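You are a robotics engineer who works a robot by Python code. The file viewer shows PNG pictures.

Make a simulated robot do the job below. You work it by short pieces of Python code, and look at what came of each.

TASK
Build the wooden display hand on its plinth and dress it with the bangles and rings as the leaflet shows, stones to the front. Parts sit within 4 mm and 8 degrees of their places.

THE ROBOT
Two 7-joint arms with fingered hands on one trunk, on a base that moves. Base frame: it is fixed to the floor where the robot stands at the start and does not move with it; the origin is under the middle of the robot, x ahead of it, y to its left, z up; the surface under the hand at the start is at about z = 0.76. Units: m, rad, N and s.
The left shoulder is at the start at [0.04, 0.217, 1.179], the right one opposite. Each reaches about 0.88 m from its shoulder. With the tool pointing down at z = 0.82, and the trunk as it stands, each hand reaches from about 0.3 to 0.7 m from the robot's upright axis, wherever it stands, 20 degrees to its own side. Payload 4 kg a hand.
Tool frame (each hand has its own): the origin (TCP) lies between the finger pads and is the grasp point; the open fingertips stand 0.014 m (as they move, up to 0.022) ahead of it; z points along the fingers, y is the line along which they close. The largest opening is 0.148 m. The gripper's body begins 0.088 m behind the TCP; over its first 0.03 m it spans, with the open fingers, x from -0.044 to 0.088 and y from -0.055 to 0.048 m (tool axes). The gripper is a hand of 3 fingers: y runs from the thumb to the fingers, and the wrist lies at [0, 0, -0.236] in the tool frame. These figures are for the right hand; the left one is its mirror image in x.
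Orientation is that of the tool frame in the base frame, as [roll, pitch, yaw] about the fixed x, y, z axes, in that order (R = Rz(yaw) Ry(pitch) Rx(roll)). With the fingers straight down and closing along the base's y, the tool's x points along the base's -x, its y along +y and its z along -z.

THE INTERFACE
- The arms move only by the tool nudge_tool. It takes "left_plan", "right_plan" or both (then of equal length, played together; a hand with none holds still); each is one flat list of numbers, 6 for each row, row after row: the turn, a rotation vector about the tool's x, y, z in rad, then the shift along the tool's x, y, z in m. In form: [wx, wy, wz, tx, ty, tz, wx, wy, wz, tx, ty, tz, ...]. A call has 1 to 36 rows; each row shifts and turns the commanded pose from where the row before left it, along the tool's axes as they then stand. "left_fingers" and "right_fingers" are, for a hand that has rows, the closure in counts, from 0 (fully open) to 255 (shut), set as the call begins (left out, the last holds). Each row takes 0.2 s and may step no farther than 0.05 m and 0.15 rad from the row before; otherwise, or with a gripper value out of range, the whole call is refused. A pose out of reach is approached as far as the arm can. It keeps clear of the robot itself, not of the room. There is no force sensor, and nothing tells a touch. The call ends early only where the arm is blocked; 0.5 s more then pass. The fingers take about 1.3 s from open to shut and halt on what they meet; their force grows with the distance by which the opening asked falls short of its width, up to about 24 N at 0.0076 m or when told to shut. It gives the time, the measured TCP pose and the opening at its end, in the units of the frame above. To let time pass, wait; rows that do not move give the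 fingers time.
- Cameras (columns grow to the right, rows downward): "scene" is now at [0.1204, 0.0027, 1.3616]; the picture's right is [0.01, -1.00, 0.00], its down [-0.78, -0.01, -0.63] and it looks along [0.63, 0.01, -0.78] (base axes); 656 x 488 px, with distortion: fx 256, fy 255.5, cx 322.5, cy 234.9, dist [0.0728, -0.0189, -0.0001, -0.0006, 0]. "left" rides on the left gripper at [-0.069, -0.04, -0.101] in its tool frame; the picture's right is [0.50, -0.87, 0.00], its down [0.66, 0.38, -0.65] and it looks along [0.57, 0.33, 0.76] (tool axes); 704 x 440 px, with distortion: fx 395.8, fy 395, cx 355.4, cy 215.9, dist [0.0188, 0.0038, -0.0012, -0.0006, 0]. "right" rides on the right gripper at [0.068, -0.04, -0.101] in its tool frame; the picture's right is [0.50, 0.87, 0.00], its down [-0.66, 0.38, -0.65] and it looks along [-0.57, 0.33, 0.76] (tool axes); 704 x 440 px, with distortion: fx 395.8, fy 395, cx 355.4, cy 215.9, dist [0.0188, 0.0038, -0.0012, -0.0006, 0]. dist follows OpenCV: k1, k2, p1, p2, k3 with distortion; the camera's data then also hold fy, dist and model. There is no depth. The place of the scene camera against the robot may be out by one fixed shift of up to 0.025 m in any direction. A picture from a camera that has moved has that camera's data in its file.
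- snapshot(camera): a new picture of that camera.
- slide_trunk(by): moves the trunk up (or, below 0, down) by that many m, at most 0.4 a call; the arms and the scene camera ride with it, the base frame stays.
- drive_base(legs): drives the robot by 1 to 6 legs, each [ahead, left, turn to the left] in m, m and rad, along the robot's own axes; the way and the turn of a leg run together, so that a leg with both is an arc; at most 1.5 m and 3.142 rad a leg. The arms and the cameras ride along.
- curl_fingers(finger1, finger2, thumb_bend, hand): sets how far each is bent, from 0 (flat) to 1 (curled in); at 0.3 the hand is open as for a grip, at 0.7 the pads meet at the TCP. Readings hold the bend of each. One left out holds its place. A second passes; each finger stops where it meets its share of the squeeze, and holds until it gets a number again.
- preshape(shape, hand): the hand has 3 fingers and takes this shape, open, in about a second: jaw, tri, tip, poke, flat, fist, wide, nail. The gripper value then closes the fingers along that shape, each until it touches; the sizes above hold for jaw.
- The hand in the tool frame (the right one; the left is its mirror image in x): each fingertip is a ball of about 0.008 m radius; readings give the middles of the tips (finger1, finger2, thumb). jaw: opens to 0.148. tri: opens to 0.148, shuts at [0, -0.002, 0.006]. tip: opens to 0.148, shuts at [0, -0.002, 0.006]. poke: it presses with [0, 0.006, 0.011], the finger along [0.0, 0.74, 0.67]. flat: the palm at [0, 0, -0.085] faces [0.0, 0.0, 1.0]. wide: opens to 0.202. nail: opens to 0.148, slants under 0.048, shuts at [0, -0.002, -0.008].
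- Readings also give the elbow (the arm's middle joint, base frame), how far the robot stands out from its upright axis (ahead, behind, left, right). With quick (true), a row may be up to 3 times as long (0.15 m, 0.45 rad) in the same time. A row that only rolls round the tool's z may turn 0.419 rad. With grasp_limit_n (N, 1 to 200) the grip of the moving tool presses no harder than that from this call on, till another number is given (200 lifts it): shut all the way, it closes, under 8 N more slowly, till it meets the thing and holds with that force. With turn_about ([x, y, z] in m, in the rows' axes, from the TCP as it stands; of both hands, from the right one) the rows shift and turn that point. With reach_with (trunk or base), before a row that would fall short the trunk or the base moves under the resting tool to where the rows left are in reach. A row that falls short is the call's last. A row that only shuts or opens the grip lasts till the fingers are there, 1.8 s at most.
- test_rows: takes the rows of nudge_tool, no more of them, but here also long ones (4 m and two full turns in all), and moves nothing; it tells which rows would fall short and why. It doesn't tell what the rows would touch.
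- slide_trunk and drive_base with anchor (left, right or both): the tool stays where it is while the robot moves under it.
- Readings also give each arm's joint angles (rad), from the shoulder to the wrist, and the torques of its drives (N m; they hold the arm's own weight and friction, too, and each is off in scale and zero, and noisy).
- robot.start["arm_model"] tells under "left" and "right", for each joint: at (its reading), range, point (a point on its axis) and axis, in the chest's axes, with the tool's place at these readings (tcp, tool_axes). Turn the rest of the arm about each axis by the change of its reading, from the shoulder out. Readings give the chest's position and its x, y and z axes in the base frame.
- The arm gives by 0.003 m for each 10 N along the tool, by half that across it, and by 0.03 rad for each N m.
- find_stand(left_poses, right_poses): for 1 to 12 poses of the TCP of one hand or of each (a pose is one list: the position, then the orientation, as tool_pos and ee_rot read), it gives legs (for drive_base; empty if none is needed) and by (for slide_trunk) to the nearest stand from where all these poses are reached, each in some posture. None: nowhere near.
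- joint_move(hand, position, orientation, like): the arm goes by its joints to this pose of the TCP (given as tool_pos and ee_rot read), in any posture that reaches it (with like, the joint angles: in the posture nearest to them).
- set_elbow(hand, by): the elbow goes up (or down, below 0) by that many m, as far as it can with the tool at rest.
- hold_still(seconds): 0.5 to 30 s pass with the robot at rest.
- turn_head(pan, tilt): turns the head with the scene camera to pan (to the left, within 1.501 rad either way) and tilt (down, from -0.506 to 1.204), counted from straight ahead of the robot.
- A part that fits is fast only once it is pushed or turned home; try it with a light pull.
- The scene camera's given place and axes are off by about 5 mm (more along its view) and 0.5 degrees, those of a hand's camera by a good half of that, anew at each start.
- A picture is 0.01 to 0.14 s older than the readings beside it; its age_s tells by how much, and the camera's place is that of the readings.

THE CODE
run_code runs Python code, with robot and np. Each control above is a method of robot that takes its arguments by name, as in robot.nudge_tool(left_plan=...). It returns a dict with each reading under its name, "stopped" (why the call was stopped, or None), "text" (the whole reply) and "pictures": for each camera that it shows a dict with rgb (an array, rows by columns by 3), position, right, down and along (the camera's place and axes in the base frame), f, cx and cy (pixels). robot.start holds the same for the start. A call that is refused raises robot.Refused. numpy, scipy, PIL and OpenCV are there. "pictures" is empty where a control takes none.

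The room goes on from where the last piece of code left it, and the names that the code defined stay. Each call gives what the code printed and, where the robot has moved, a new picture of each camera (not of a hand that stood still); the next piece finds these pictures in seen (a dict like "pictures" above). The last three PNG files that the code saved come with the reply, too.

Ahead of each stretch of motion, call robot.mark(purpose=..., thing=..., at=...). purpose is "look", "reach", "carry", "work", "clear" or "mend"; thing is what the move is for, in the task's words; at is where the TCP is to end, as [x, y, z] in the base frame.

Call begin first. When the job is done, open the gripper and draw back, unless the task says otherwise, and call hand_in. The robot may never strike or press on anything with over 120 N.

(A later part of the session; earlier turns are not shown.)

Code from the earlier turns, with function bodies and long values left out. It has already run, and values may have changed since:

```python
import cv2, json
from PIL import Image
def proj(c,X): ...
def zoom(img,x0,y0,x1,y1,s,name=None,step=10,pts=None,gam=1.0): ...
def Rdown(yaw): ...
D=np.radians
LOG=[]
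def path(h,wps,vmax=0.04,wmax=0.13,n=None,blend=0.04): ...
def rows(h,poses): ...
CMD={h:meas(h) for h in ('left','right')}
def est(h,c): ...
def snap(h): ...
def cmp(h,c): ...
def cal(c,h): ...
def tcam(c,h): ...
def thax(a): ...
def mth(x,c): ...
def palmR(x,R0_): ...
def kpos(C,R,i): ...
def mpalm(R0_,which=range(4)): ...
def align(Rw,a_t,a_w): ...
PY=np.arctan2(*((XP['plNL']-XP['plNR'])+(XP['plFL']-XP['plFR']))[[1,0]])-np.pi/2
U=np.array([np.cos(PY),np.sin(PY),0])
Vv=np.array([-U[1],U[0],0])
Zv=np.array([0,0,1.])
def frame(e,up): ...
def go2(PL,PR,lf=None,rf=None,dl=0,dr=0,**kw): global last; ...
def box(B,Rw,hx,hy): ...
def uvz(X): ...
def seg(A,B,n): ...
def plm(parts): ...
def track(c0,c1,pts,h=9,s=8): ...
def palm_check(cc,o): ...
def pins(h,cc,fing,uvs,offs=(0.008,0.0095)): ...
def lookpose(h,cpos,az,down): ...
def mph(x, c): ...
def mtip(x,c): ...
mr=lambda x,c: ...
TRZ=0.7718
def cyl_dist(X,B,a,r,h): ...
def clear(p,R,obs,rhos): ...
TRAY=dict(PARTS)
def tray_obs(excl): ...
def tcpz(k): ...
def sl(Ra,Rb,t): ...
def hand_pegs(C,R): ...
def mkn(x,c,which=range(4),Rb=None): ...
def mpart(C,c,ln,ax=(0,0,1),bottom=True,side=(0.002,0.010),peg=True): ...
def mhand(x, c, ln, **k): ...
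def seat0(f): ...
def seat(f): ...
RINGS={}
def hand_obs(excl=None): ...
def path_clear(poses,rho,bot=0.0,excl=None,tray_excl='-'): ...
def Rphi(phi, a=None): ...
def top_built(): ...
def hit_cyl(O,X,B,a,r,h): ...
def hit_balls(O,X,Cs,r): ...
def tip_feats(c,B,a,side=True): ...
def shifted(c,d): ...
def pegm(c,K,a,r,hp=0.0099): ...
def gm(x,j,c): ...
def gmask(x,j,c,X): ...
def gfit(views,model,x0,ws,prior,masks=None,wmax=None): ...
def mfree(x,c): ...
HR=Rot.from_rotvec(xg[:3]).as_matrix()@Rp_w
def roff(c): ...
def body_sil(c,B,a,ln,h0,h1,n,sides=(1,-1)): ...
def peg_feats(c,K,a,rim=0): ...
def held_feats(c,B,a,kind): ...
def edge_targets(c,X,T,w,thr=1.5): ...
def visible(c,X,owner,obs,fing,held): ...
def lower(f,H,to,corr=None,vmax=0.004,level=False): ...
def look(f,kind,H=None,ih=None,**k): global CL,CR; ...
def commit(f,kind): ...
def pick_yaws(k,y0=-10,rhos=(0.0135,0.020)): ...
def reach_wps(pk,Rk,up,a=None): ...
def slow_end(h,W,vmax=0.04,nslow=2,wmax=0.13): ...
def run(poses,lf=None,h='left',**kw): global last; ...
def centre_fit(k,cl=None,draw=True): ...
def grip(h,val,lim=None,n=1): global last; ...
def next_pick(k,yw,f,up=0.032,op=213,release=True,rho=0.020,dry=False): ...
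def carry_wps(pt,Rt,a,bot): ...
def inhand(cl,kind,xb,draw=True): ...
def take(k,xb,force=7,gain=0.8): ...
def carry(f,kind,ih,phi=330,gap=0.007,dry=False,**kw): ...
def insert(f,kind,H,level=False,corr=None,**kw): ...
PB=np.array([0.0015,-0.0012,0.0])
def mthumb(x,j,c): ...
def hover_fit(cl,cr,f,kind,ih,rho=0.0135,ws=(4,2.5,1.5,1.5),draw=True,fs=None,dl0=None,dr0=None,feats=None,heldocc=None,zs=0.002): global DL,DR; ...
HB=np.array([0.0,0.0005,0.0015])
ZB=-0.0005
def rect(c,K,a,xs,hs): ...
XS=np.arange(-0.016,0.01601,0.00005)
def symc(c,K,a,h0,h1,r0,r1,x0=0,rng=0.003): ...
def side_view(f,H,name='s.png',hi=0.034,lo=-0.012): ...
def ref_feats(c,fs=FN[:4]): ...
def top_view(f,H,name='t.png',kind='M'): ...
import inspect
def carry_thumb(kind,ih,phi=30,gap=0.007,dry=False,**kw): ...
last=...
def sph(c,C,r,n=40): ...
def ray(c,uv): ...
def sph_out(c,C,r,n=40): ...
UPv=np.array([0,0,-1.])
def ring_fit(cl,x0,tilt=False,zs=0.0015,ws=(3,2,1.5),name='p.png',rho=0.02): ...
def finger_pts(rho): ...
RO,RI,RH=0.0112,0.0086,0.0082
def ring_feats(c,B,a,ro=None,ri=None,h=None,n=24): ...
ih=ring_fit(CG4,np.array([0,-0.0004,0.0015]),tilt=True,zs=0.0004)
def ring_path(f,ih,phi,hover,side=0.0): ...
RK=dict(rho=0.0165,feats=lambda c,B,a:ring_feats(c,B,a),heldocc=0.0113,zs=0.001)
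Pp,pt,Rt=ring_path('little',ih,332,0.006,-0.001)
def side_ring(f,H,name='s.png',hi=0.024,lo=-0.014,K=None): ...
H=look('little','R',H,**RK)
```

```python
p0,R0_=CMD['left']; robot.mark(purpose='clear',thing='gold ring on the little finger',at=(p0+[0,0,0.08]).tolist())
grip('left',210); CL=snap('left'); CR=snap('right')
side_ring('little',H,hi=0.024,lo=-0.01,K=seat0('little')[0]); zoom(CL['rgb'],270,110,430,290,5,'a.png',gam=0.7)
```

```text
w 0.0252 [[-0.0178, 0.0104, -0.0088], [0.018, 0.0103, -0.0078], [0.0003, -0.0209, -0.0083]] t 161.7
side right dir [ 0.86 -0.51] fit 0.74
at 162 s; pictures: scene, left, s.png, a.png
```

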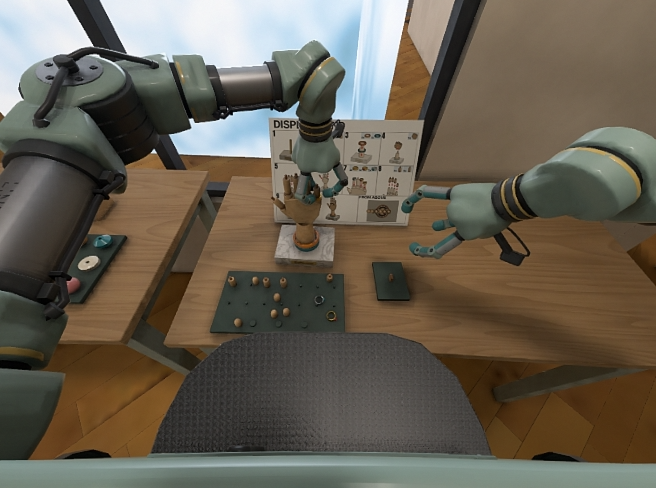

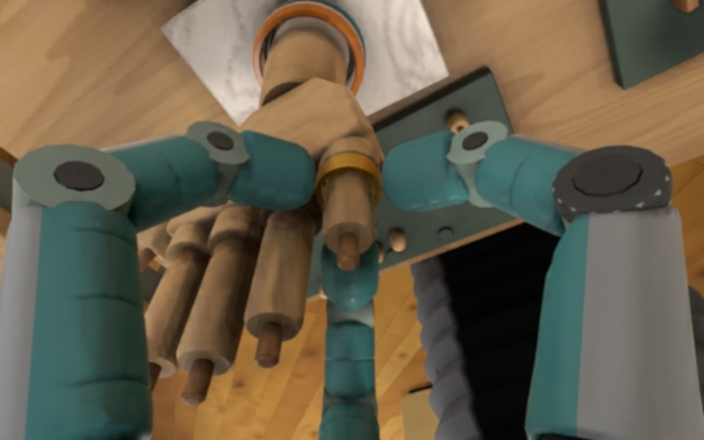

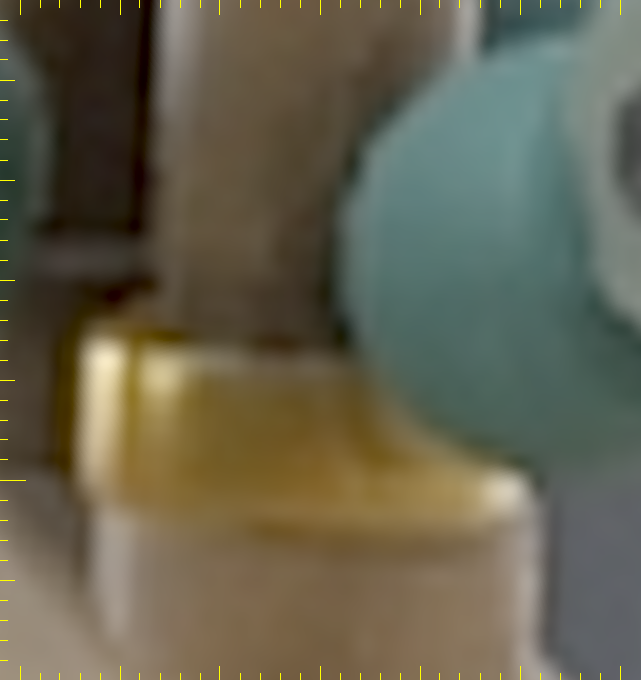

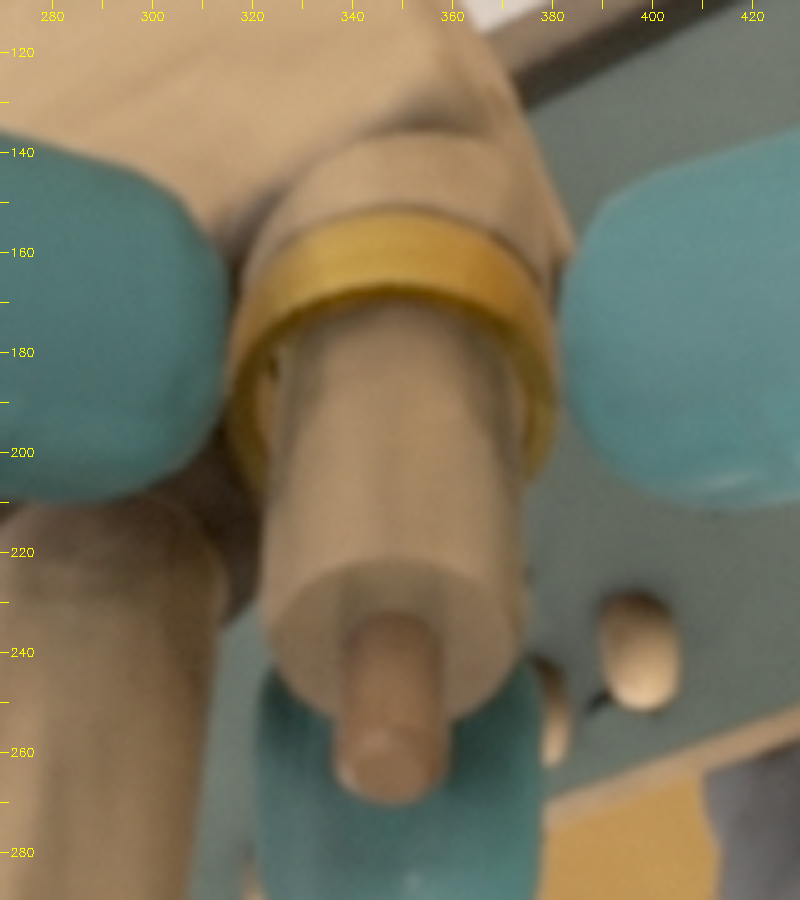

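```python
RINGS['little']=True
def ring_reach(k,yw,up,z=0.030,dry=False,op=None,f=''):
    pk=np.r_[TRAY[k][:2],TRZ+z]+PB*[0.6,0.3,0]; Rk=Rdown(D(yw))
    p0,R0_=CMD['left']; v0=p0-R0_[:,2]*up; v1=np.r_[v0[:2]+(pk-v0)[:2]*0.55,max(v0[2],top_built()+0.015)]
    W=[(v0,R0_,0.012),(v1,sl(R0_,Rk,0.4),0.06),(pk+[0,0,0.04],sl(R0_,Rk,0.93),0.03),(pk,Rk)]
    Pp=path('left',W,wmax=0.14); cl_=path_clear([CMD['left']]+Pp,0.0205,tray_excl=k); print(cl_,len(Pp))
    t=robot.test_rows(left_plan=rows('left',Pp))['text']
    if dry or min(c[0] for c in cl_)<1 or 'every row' not in t: print(t); return None
    robot.mark(purpose='reach',thing=f,at=np.r_[pk[:2],TRZ+0.003].tolist())
    return run(Pp,lf=op)
print(last['left_joint angles'],last["left joints allow a turn about the tool's z of"])
ring_reach('silver',159,0.072,dry=True)
```

```text
[1.723, 0.187, -1.695, 1.346, -1.986, 1.826, -1.035] [1.92, -4.363]
[(3, 'ring kn'), (60, 'middle peg'), (1000, ''), (99, 'observer')] 25
every row is in reach
left fingertips at the last pose, as now bent (base frame): [[0.448, 0.111, 0.811], [0.481, 0.099, 0.811], [0.476, 0.134, 0.811]]
at 162 s; pictures: scene
```

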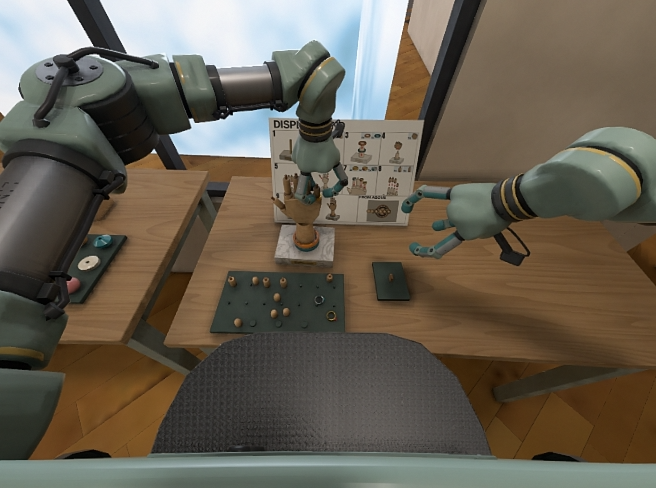

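```python
r=ring_reach('silver',159,0.072,f='silver ring with the teal stone for the index finger',op=203)
CS0=snap('left'); cmp('left',CS0); print(r['left_joint angles'],r['left_fingertips'])
def polar_view(c,C,a,ref,name='t.png',zs=(0.004,0.0078),half=0.018,mark=None):
    """plan view in planes across the ring's axis; 'ref' points down in the picture"""
    e2=ref-a*(ref@a); e2=e2/np.linalg.norm(e2); e1=np.cross(a,e2); g=np.arange(-half,half,0.00006); ims=[]
    for z in zs:
        X=C+a*z+g[None,:,None]*e1+g[:,None,None]*e2; uv=proj(c,X.reshape(-1,3)).reshape(len(g),len(g),2).astype(np.float32)
        im=cv2.remap(c['rgb'].astype(np.float32),uv[...,0],uv[...,1],cv2.INTER_CUBIC); im=np.ascontiguousarray((255*np.clip(im/255*1.2,0,1)**0.7).astype(np.uint8))
        m=half/0.00006
        for t in range(0,360,5):
            for r_ in ((RI,RO) if t%15==0 else ()): cv2.circle(im,(int(m+r_/0.00006*np.sin(D(t))),int(m+r_/0.00006*np.cos(D(t)))),1,(255,0,255),-1)
            q=np.array([np.sin(D(t)),np.cos(D(t))]); cv2.line(im,tuple((m+q*0.0165/0.00006).astype(int).tolist()),tuple((m+q*(0.0178 if t%15==0 else 0.017)/0.00006).astype(int).tolist()),(255,255,0) if t else (0,255,0),1)
        cv2.line(im,(int(m),int(m)),(int(m),int(m+0.009/0.00006)),(0,255,0),1)
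        ims.append(np.pad(im,((0,0),(0,4),(0,0))))
    Image.fromarray(np.hstack(ims)).save(name)
p,R=est('left',CS0); x0=R.T@(np.r_[TRAY['silver'][:2],TRZ+ZB]-p); print(x0)
rb=ring_fit(CS0,x0,zs=0.0003,ws=(4,2.5,1.5,1.5))
polar_view(cal(CS0,'left'),p+R@rb[0],Zv,np.array([np.cos(D(-87.7)),np.sin(D(-87.7)),0]))
```

```text
[(3, 'ring kn'), (60, 'middle peg'), (1000, ''), (99, 'observer')] 25
left cam-tool [0.4674 0.1152 0.8028] vs cmd mm [1.2 0.1 1. ] deg [ 0.24  0.06 -0.23]
[1.185, 0.276, -1.571, 1.93, -2.597, 1.962, 2.32] [[-0.0205, 0.011, -0.0079], [0.0204, 0.0111, -0.0079], [0.0001, -0.023, -0.008]]
[-0.002   0.0007  0.0315]
ring bottom in tool [-0.04  0.92 31.38] tilt [-0. -0.] [0.42] 59
at 167 s; pictures: scene, left, p.png, t.png
```

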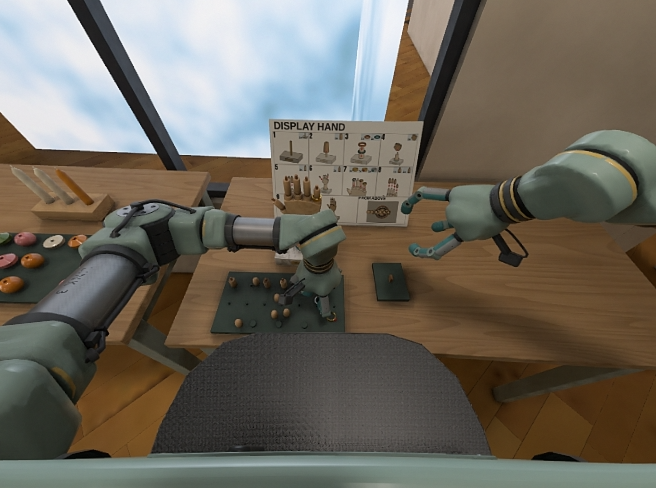

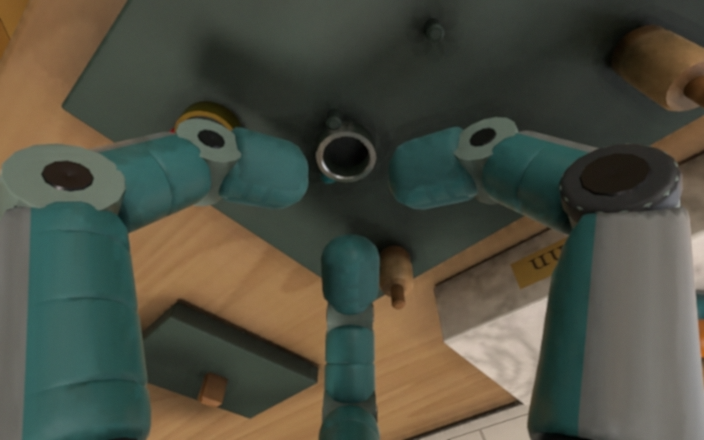

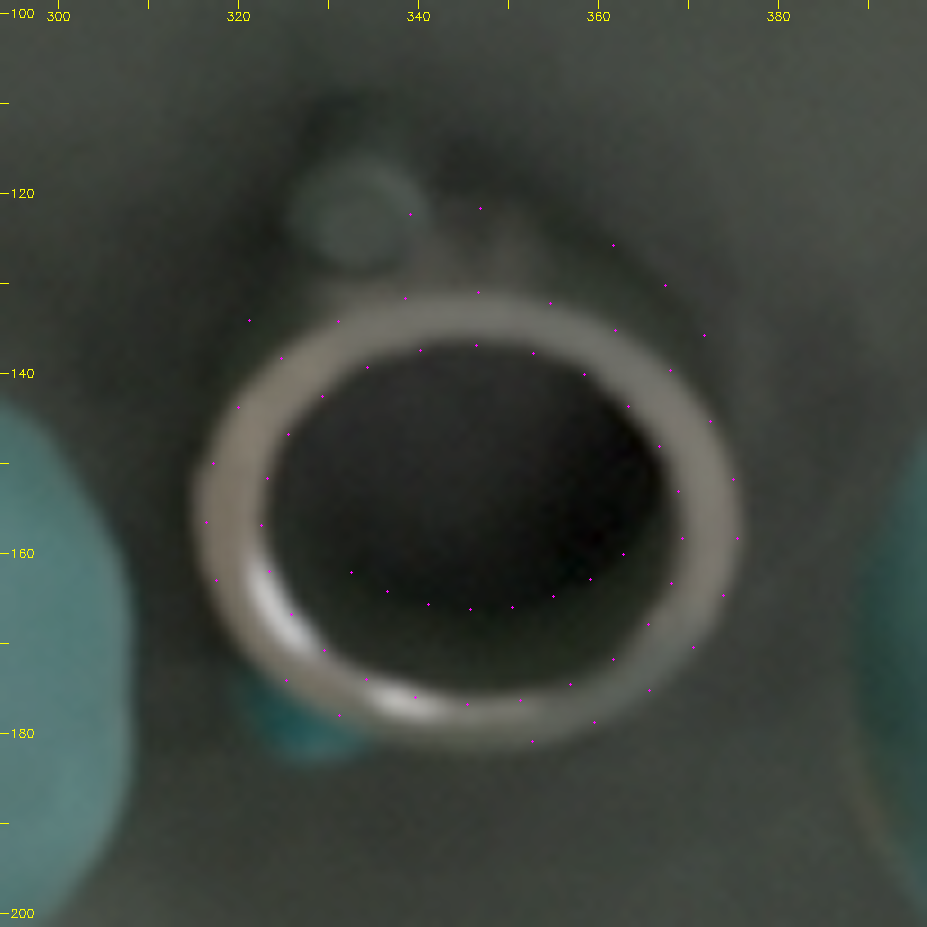

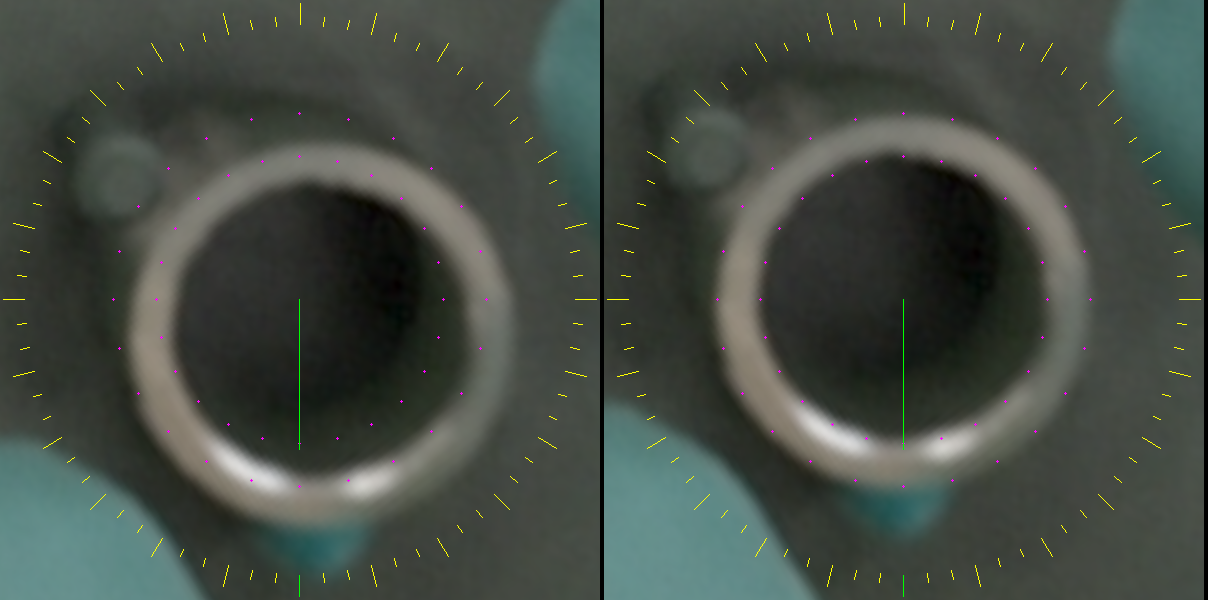

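```python
cands={}
for n_,v in list(globals().items()):
    if isinstance(v,dict) and 'rgb' in v and 'position' in v and getattr(v['rgb'],'shape',(0,))[0]==440: cands[n_]=v
for i,r_ in enumerate(LOG):
    for h,v in r_.get('pictures',{}).items():
        if h!='scene': cands[f'LOG{i}{h}']=v
for k in ('silver','red'):
    X=np.r_[TRAY[k][:2],TRZ+0.004]; seenp=set()
    for n_,v in cands.items():
        d=X-np.array(v['position'])
        if d@np.array(v['along'])<0.05: continue
        uv=proj(v,X); key=tuple(np.round(v['position'],3))
        if 20<uv[0]<684 and 20<uv[1]<420 and np.linalg.norm(d)<0.36 and key not in seenp:
            seenp.add(key); print(k,n_,np.round(uv),round(np.linalg.norm(d),3),'cam az',round(np.degrees(np.arctan2(-d[1],-d[0]))),'zen',round(np.degrees(np.arccos(-d[2]/np.linalg.norm(d)))),v.get('cam'),v.get('cal'))
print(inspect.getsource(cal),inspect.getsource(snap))
```

```text
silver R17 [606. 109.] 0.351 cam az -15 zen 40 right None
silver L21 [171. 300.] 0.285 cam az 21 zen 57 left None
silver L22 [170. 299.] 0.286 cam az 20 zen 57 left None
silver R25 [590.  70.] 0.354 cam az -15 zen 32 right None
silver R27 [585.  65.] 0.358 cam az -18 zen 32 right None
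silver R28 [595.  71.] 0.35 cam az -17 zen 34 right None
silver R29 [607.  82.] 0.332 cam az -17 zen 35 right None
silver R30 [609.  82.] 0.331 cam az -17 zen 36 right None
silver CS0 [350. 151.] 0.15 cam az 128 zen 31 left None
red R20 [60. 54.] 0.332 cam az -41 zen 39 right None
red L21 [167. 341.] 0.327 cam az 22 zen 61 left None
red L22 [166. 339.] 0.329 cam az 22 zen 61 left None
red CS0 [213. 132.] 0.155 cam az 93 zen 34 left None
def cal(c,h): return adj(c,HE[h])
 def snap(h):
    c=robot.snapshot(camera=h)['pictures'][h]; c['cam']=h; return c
at 167 s; pictures: none, as the robot has not moved
```

```python
p0,R0_=CMD['left']; d=R0_@np.r_[rb[0][:2],0]; R1=Rdown(D(162))
Pp=[(np.r_[p0[:2]+d[:2],z],sl(R0_,R1,t)) for z,t in ((0.797,0.5),(0.788,1),(0.781,1),(0.7772,1))]
r=run(Pp); CS1=snap('left'); cmp('left',CS1)
p,R=est('left',CS1); x0=np.array([0,0,p[2]-TRZ-ZB]); rb=ring_fit(CS1,x0,zs=0.0004,ws=(4,2.5,1.5,1.5))
polar_view(tcam(CS1,'left'),rb[0],UPv,np.array([np.cos(D(30)),np.sin(D(30)),0]),half=0.022)
```

```text
left cam-tool [0.4674 0.115  0.778 ] vs cmd mm [1.6 0.8 0.8] deg [ 0.42  0.21 -0.16]
ring bottom in tool [-0.8  -0.51  5.09] tilt [-0. -0.] [0.52] 65
at 169 s; pictures: scene, left, p.png, t.png
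```

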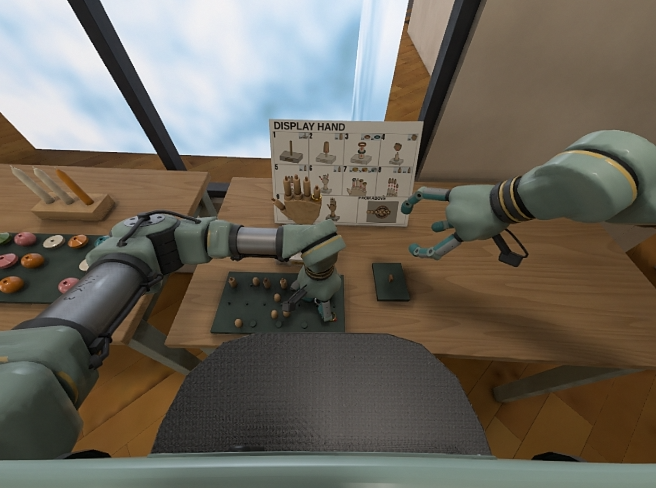

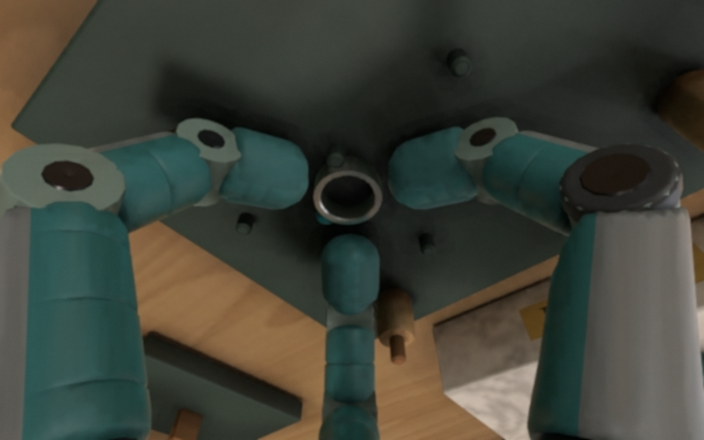

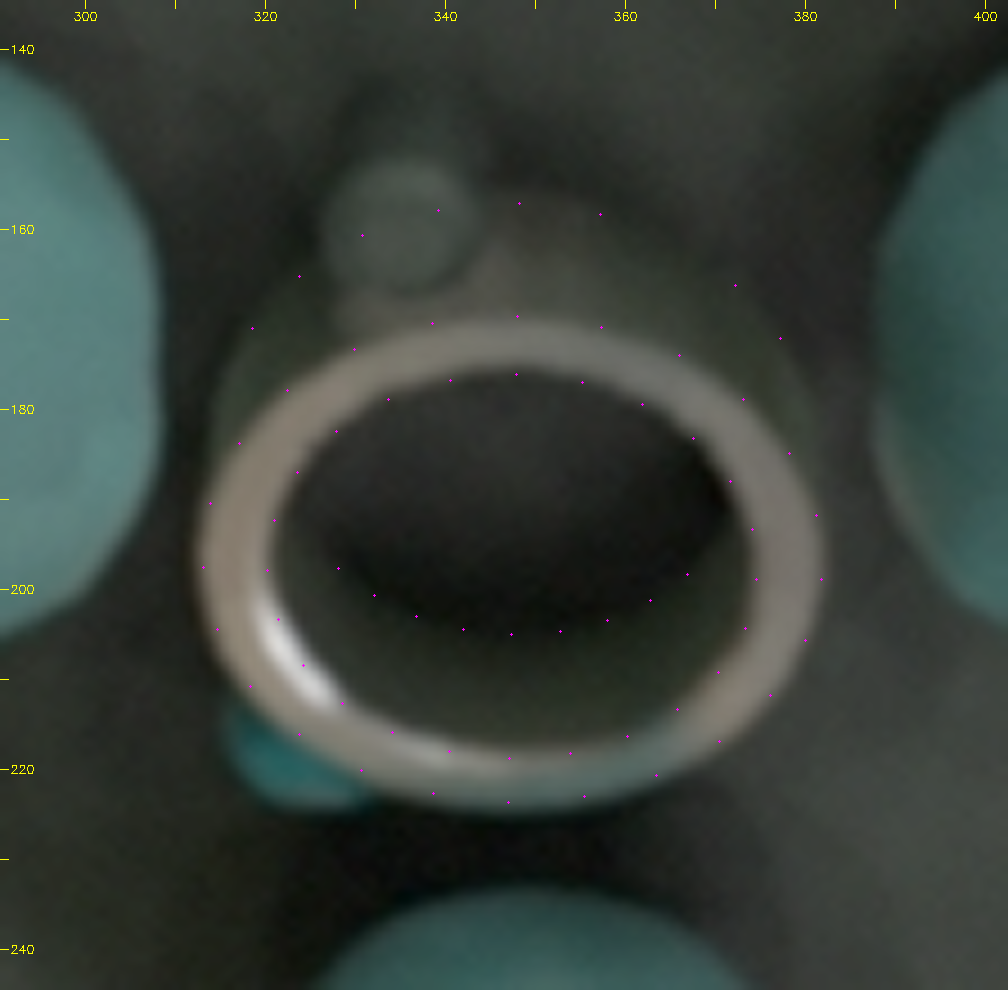

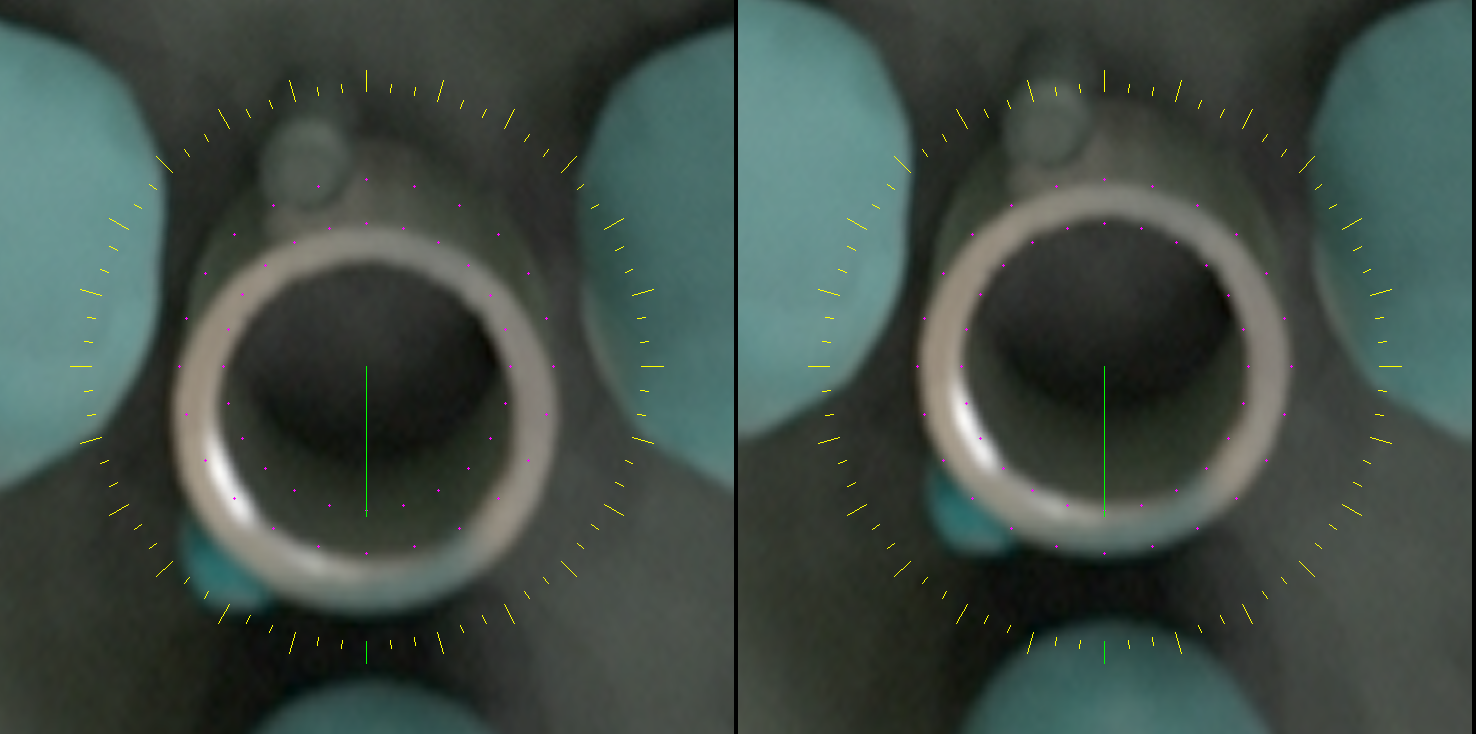

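```python
p0,R0_=CMD['left']
run([(np.r_[p0[:2],0.7737],R0_)]); print(last['left_tool_pos'],last['left_fingertips'])
r=grip('left',255,5); CS2=snap('left'); cmp('left',CS2)
rb=ring_fit(CS2,np.array([0,0,0.0012]),zs=0.0004,tilt=True)
polar_view(tcam(CS2,'left'),rb[0],rb[1],np.array([np.cos(D(30)),np.sin(D(30)),0]),half=0.022)
```

```text
[0.4695, 0.1124, 0.7745] [[-0.0205, 0.011, -0.0079], [0.0204, 0.0111, -0.0079], [0.0001, -0.023, -0.008]]
w 0.0189 [[-0.0142, 0.0081, -0.0085], [0.0157, 0.0077, -0.0089], [-0.0002, -0.0159, -0.0086]] t 171.4
left cam-tool [0.4679 0.114  0.7732] vs cmd mm [ 2.1 -0.2 -0.5] deg [ 0.31  0.27 -0.18]
ring bottom in tool [0.69 0.09 1.16] tilt [-1.4 -0. ] [0.43] 46
at 171 s; pictures: scene, left, p.png, t.png
```

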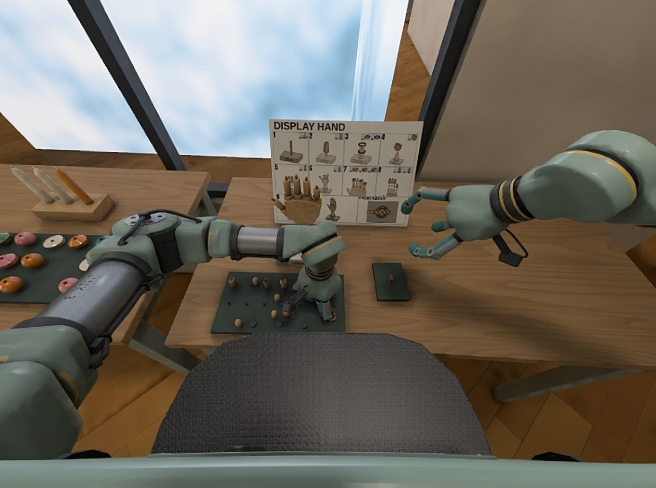

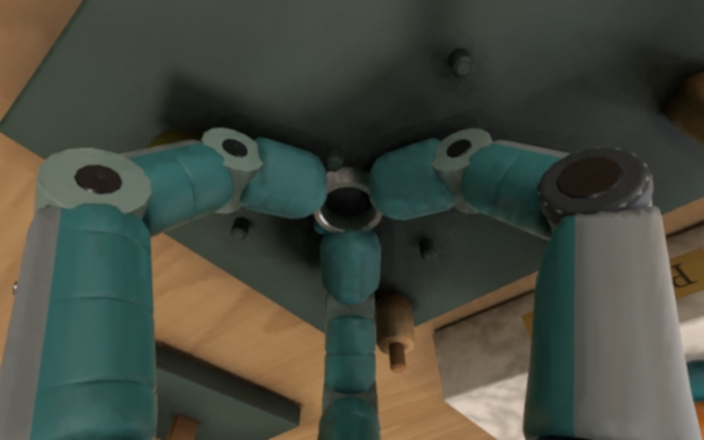

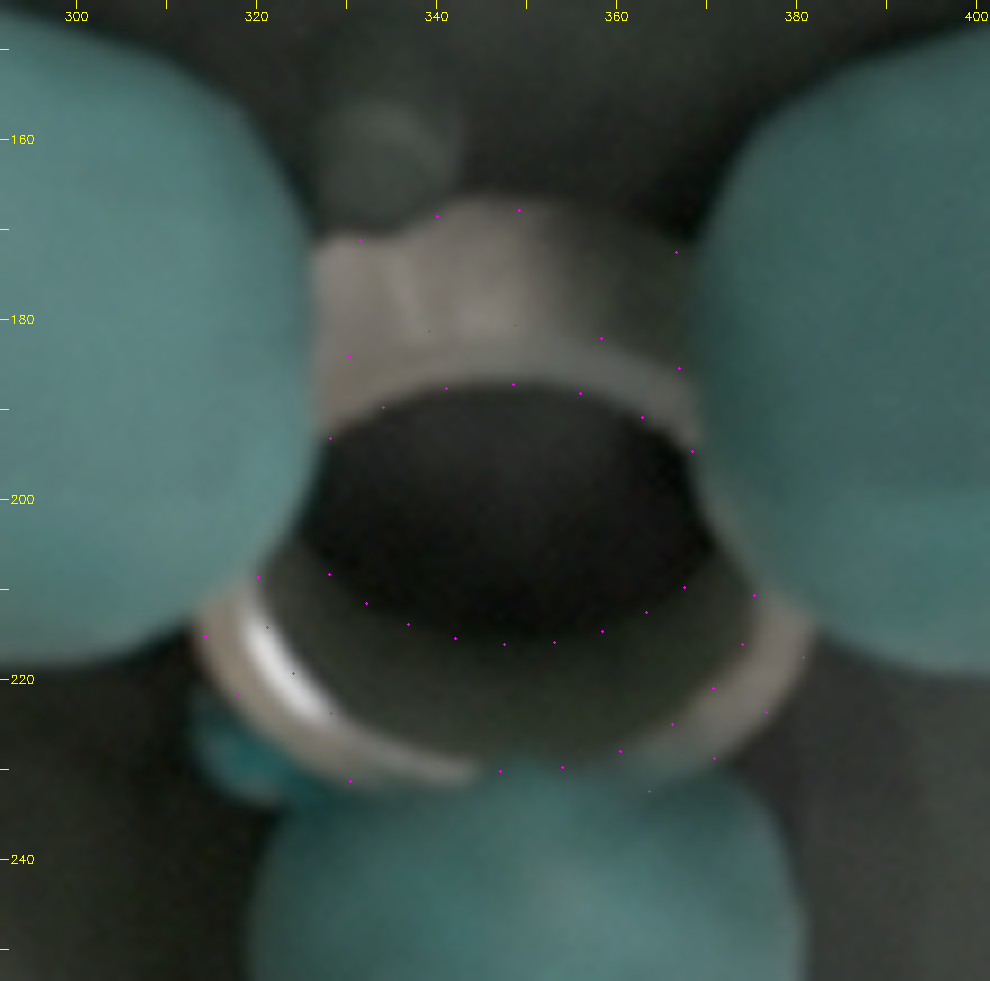

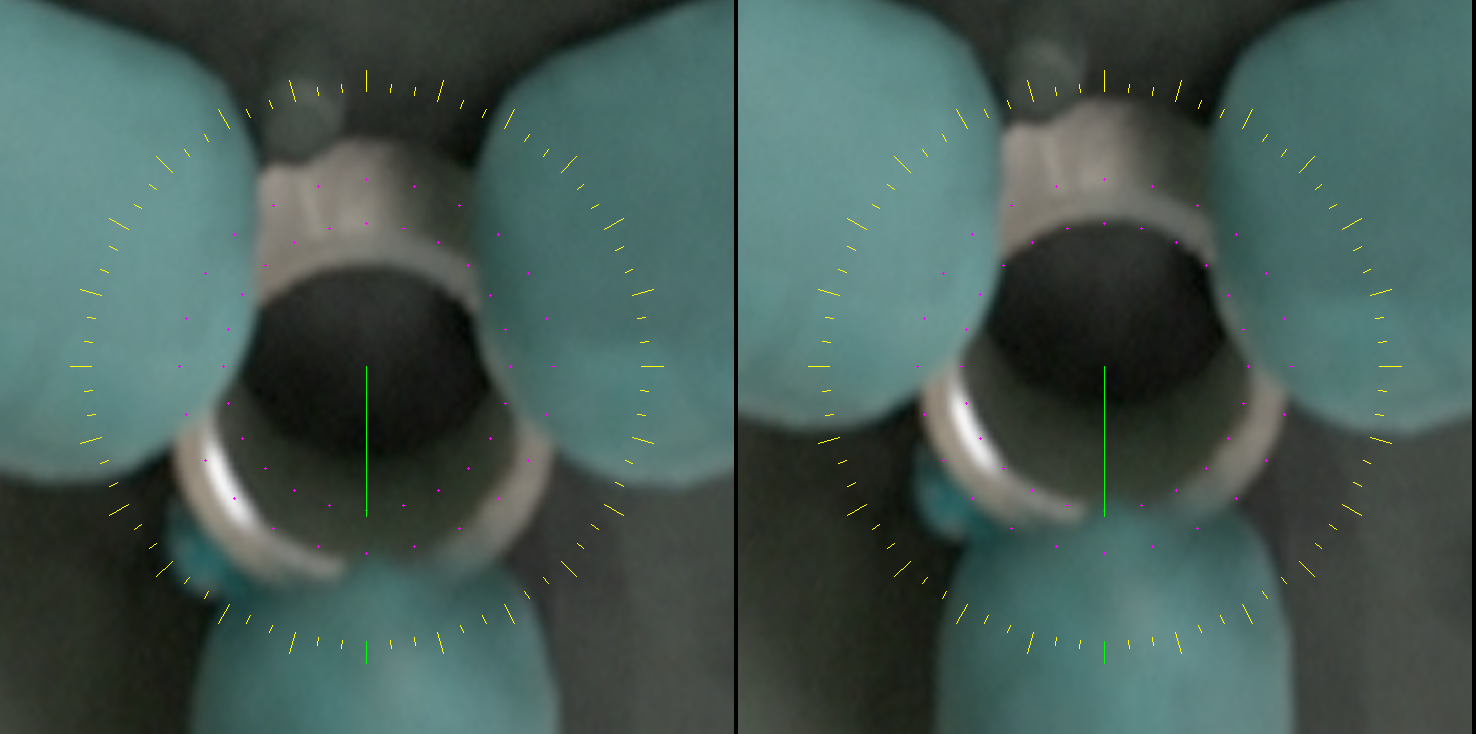

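```python
print('palm yaw',np.degrees(np.arctan2(HR[1,0],HR[0,0]))-90,'plinth',np.degrees(PY)); print(np.round(HR,3))
ih=(np.array([0.0003,0.0,0.0009]),UPv.copy()); TRAY.pop('silver')
def ring_path(f,ih,phi,hover,side=0.0):
    K,a=seat(f); Rt=align(Rphi(phi,a),ih[1],a); pt=K+a*hover-Rt@ih[0]-HB+side*Vv-0.001*U
    p0,R0_=CMD['left']; pre=pt+a*max(0.016,top_built()+0.012-pt[2]); v2=pre-0.04*U+[0,0,0.008]
    v0=p0+[0,0,0.045]; v1=v0+(v2-v0)*0.3; v1[2]=v2[2]-0.04
    lift=[(p0+[0,0,z],R0_) for z in (0.005,0.013,0.023)]
    CMD['left']=lift[-1]
    try: Pp=slow_end('left',[(v0,R0_,0.012),(v1,sl(R0_,Rt,0.6),0.07),(v2,Rt,0.03),(pre,Rt,0.008),(pt+a*0.008,Rt,0.002),(pt,Rt)])
    finally: CMD['left']=(p0,R0_)
    return lift+Pp,pt,Rt
for phi in (38,40,42):
    Pp,pt,Rt=ring_path('index',ih,phi,0.006,0.001); print(phi,path_clear(Pp[2:],0.0165,0,'index',tray_excl='x'),len(Pp))
    K,a=seat('index'); print([ (z,round(float(clear(K+a*z*1e-3-Rt@ih[0],Rt,hand_obs('index'),(0.0168,0.0205))[0])*1e3,1)) for z in (10,5,0,-3,-6,-10,-20,-30,-34,-37)])
print(robot.test_rows(left_plan=rows('left',Pp))['text'])
```

```text
palm yaw -190.145333206741 plinth -10.42643764345356
[[-0.176  0.984 -0.006]
 [-0.984 -0.176  0.005]
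 [ 0.004  0.007  1.   ]]
38 [(4, 'middle'), (78, 'T4'), (1000, ''), (106, 'observer')] 23
[(10, 6.1), (5, 3.8), (0, 1.5), (-3, 1.1), (-6, 1.1), (-10, 1.1), (-20, 1.1), (-30, 1.1), (-34, 1.1), (-37, 1.1)]
40 [(4, 'middle'), (78, 'T4'), (1000, ''), (106, 'observer')] 23
[(10, 5.4), (5, 3.2), (0, 0.9), (-3, 0.4), (-6, 0.4), (-10, 0.4), (-20, 0.4), (-30, 0.4), (-34, 0.4), (-37, 0.4)]
42 [(3, 'middle'), (78, 'T4'), (1000, ''), (106, 'observer')] 23
[(10, 4.8), (5, 2.7), (0, 0.3), (-3, -0.2), (-6, -0.2), (-10, -0.2), (-20, -0.2), (-30, -0.2), (-34, -0.2), (-37, -0.2)]
every row is in reach
left fingertips at the last pose, as now bent (base frame): [[0.644, 0.185, 1.034], [0.63, 0.16, 1.034], [0.658, 0.162, 1.034]]
at 171 s; pictures: scene
```

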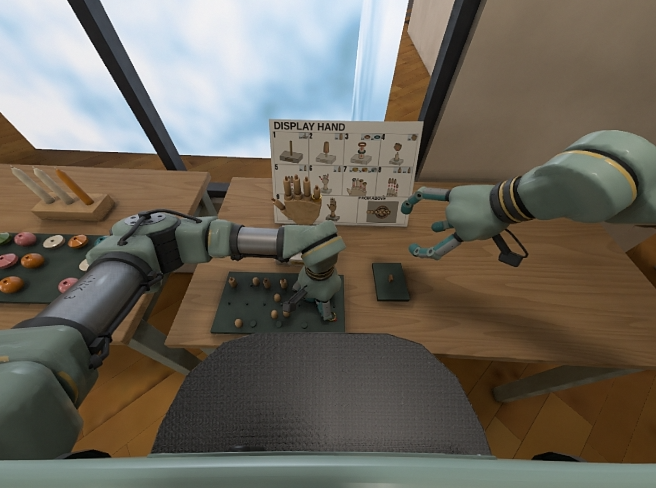

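```python
Pp,pt,Rt=ring_path('index',ih,40,0.006,0.001)
robot.mark(purpose='carry',thing='silver ring with the teal stone onto the index finger',at=(seat0('index')[0]+[0,0,0.01]).tolist())
run(Pp); print(last['left_width'],last['left_fingertips']); H=look('index','R',ih=ih,**RK)
side_ring('index',H); top_view('index',H,kind='R')
```

```text
0.0156 [[-0.0131, 0.0072, -0.0089], [0.0143, 0.0076, -0.0079], [0.0, -0.0157, -0.0081]]
left cam-tool [0.6436 0.1693 1.0244] vs cmd mm [ 1.5 -0.6  0.3] deg [ 0.29 -0.29  0.03]
index bottom-seat u,v,axial mm [-3.19 -2.52  7.18] tilt [ 1.2 -2.1] | dl [-0.5  1.2  1.9] dr [1.9 3.8 1.3] in hand [ 1.  -0.   0.4] res [(47, 0.27), (27, 0.28), (69, 0.28), (3, 0.61)] offs [ 2.8  3.2 -0.4 -0.2  0.1 -0.1 -0.  -0.   0.   0. ]
side right dir [ 0.9  -0.43] fit -0.57
top view: right dir [-0.63  0.78] fit lateral 0.03 fit away 4.07 (16.7 px per mm)
at 177 s; pictures: scene, left, h.png, s.png, t.png
```

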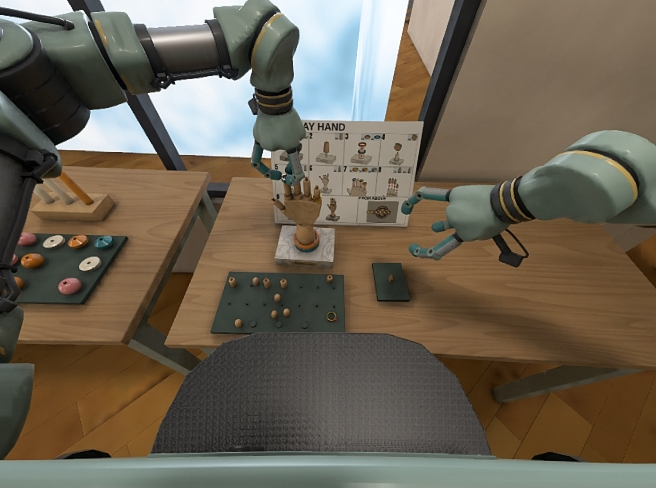

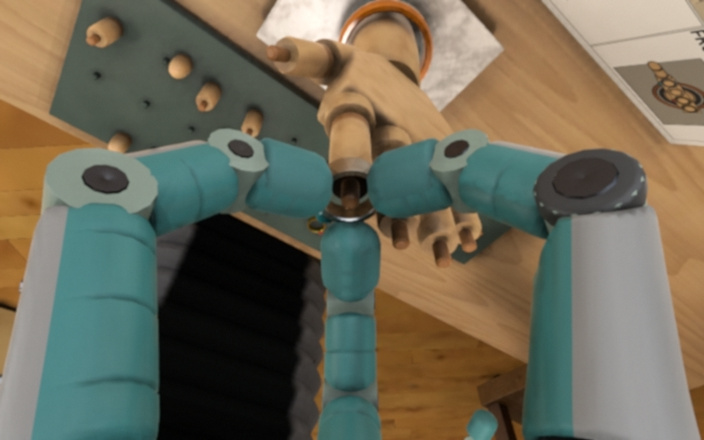

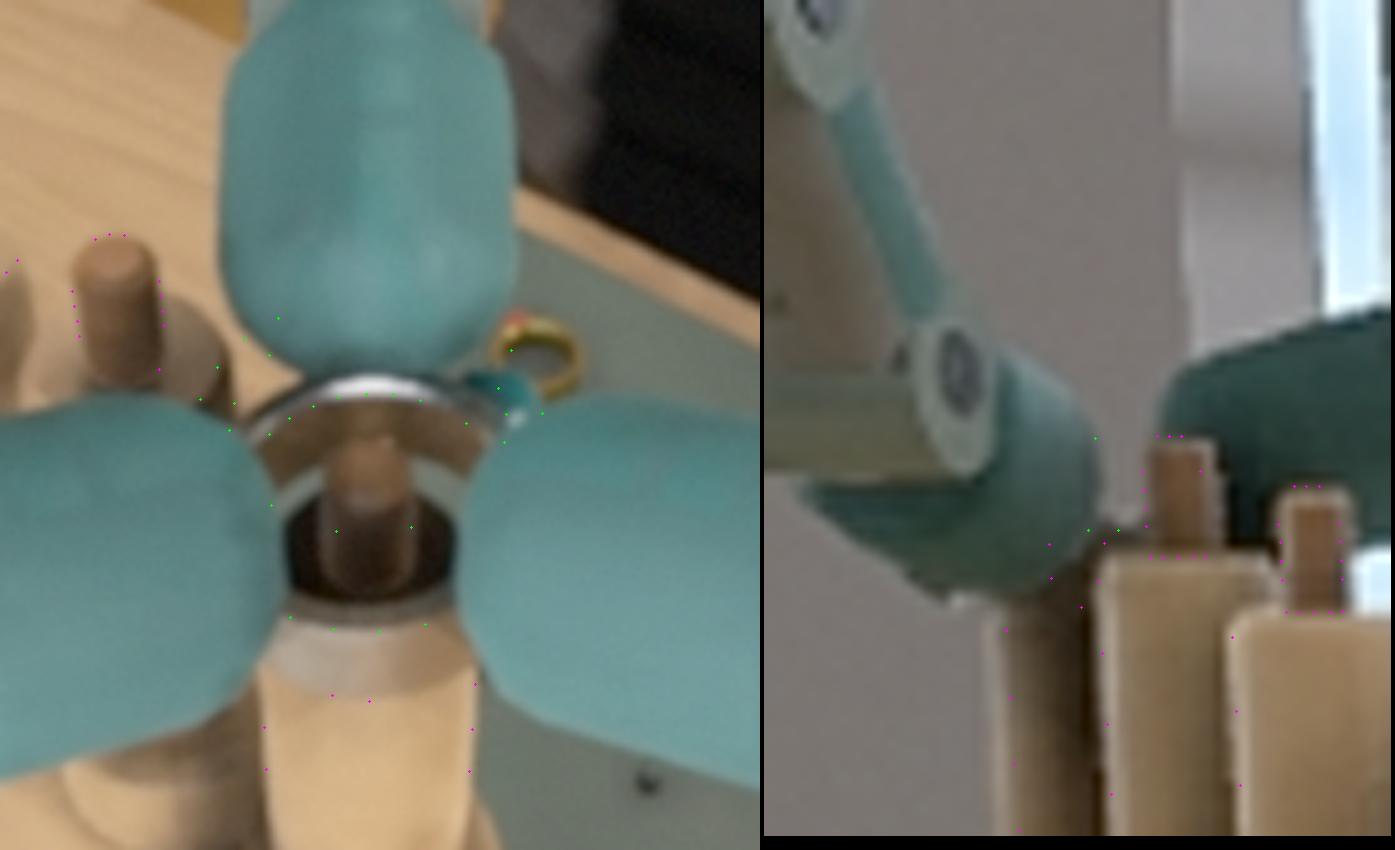

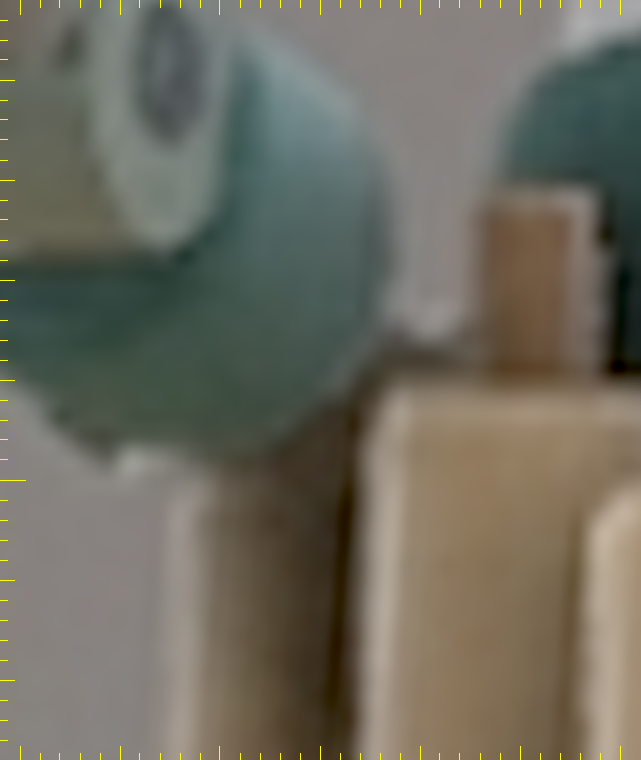

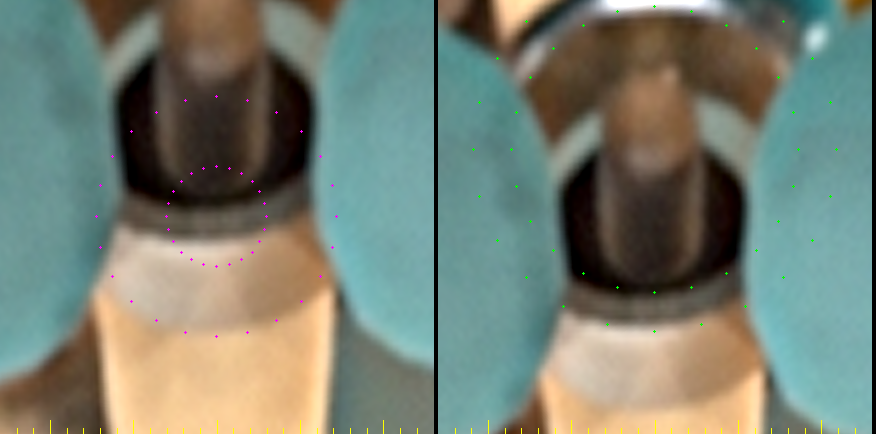

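```python
CS3=CL
rb=ring_fit(CS3,np.array([0.0003,0,0.007]),zs=0.002,tilt=True,ws=(4,3,2,1.5))
polar_view(tcam(CS3,'left'),rb[0],rb[1],np.array([np.cos(D(30)),np.sin(D(30)),0]),half=0.022)
RK2=dict(RK); RK2['rho']=0.0153; RK2['zs']=0.002
H=hover_fit(CL,CR,'index','R',rb,**RK2)
```

```text
ring bottom in tool [ 0.14 -0.12  6.31] tilt [ 0.7 -3.8] [0.45] 31
index bottom-seat u,v,axial mm [-0.14  1.65  0.68] tilt [ 4.2 -5.1] | dl [-0.4  1.4  2. ] dr [-0.3  1.6  1.5] in hand [0.3 0.2 7.1] res [(42, 0.35), (27, 0.2), (72, 0.48), (5, 0.3)] offs [-0.   0.  -0.5 -0.1  0.1 -0.   0.1 -0.1  0.   0. ]
at 177 s; pictures: p.png, t.png, h.png
```

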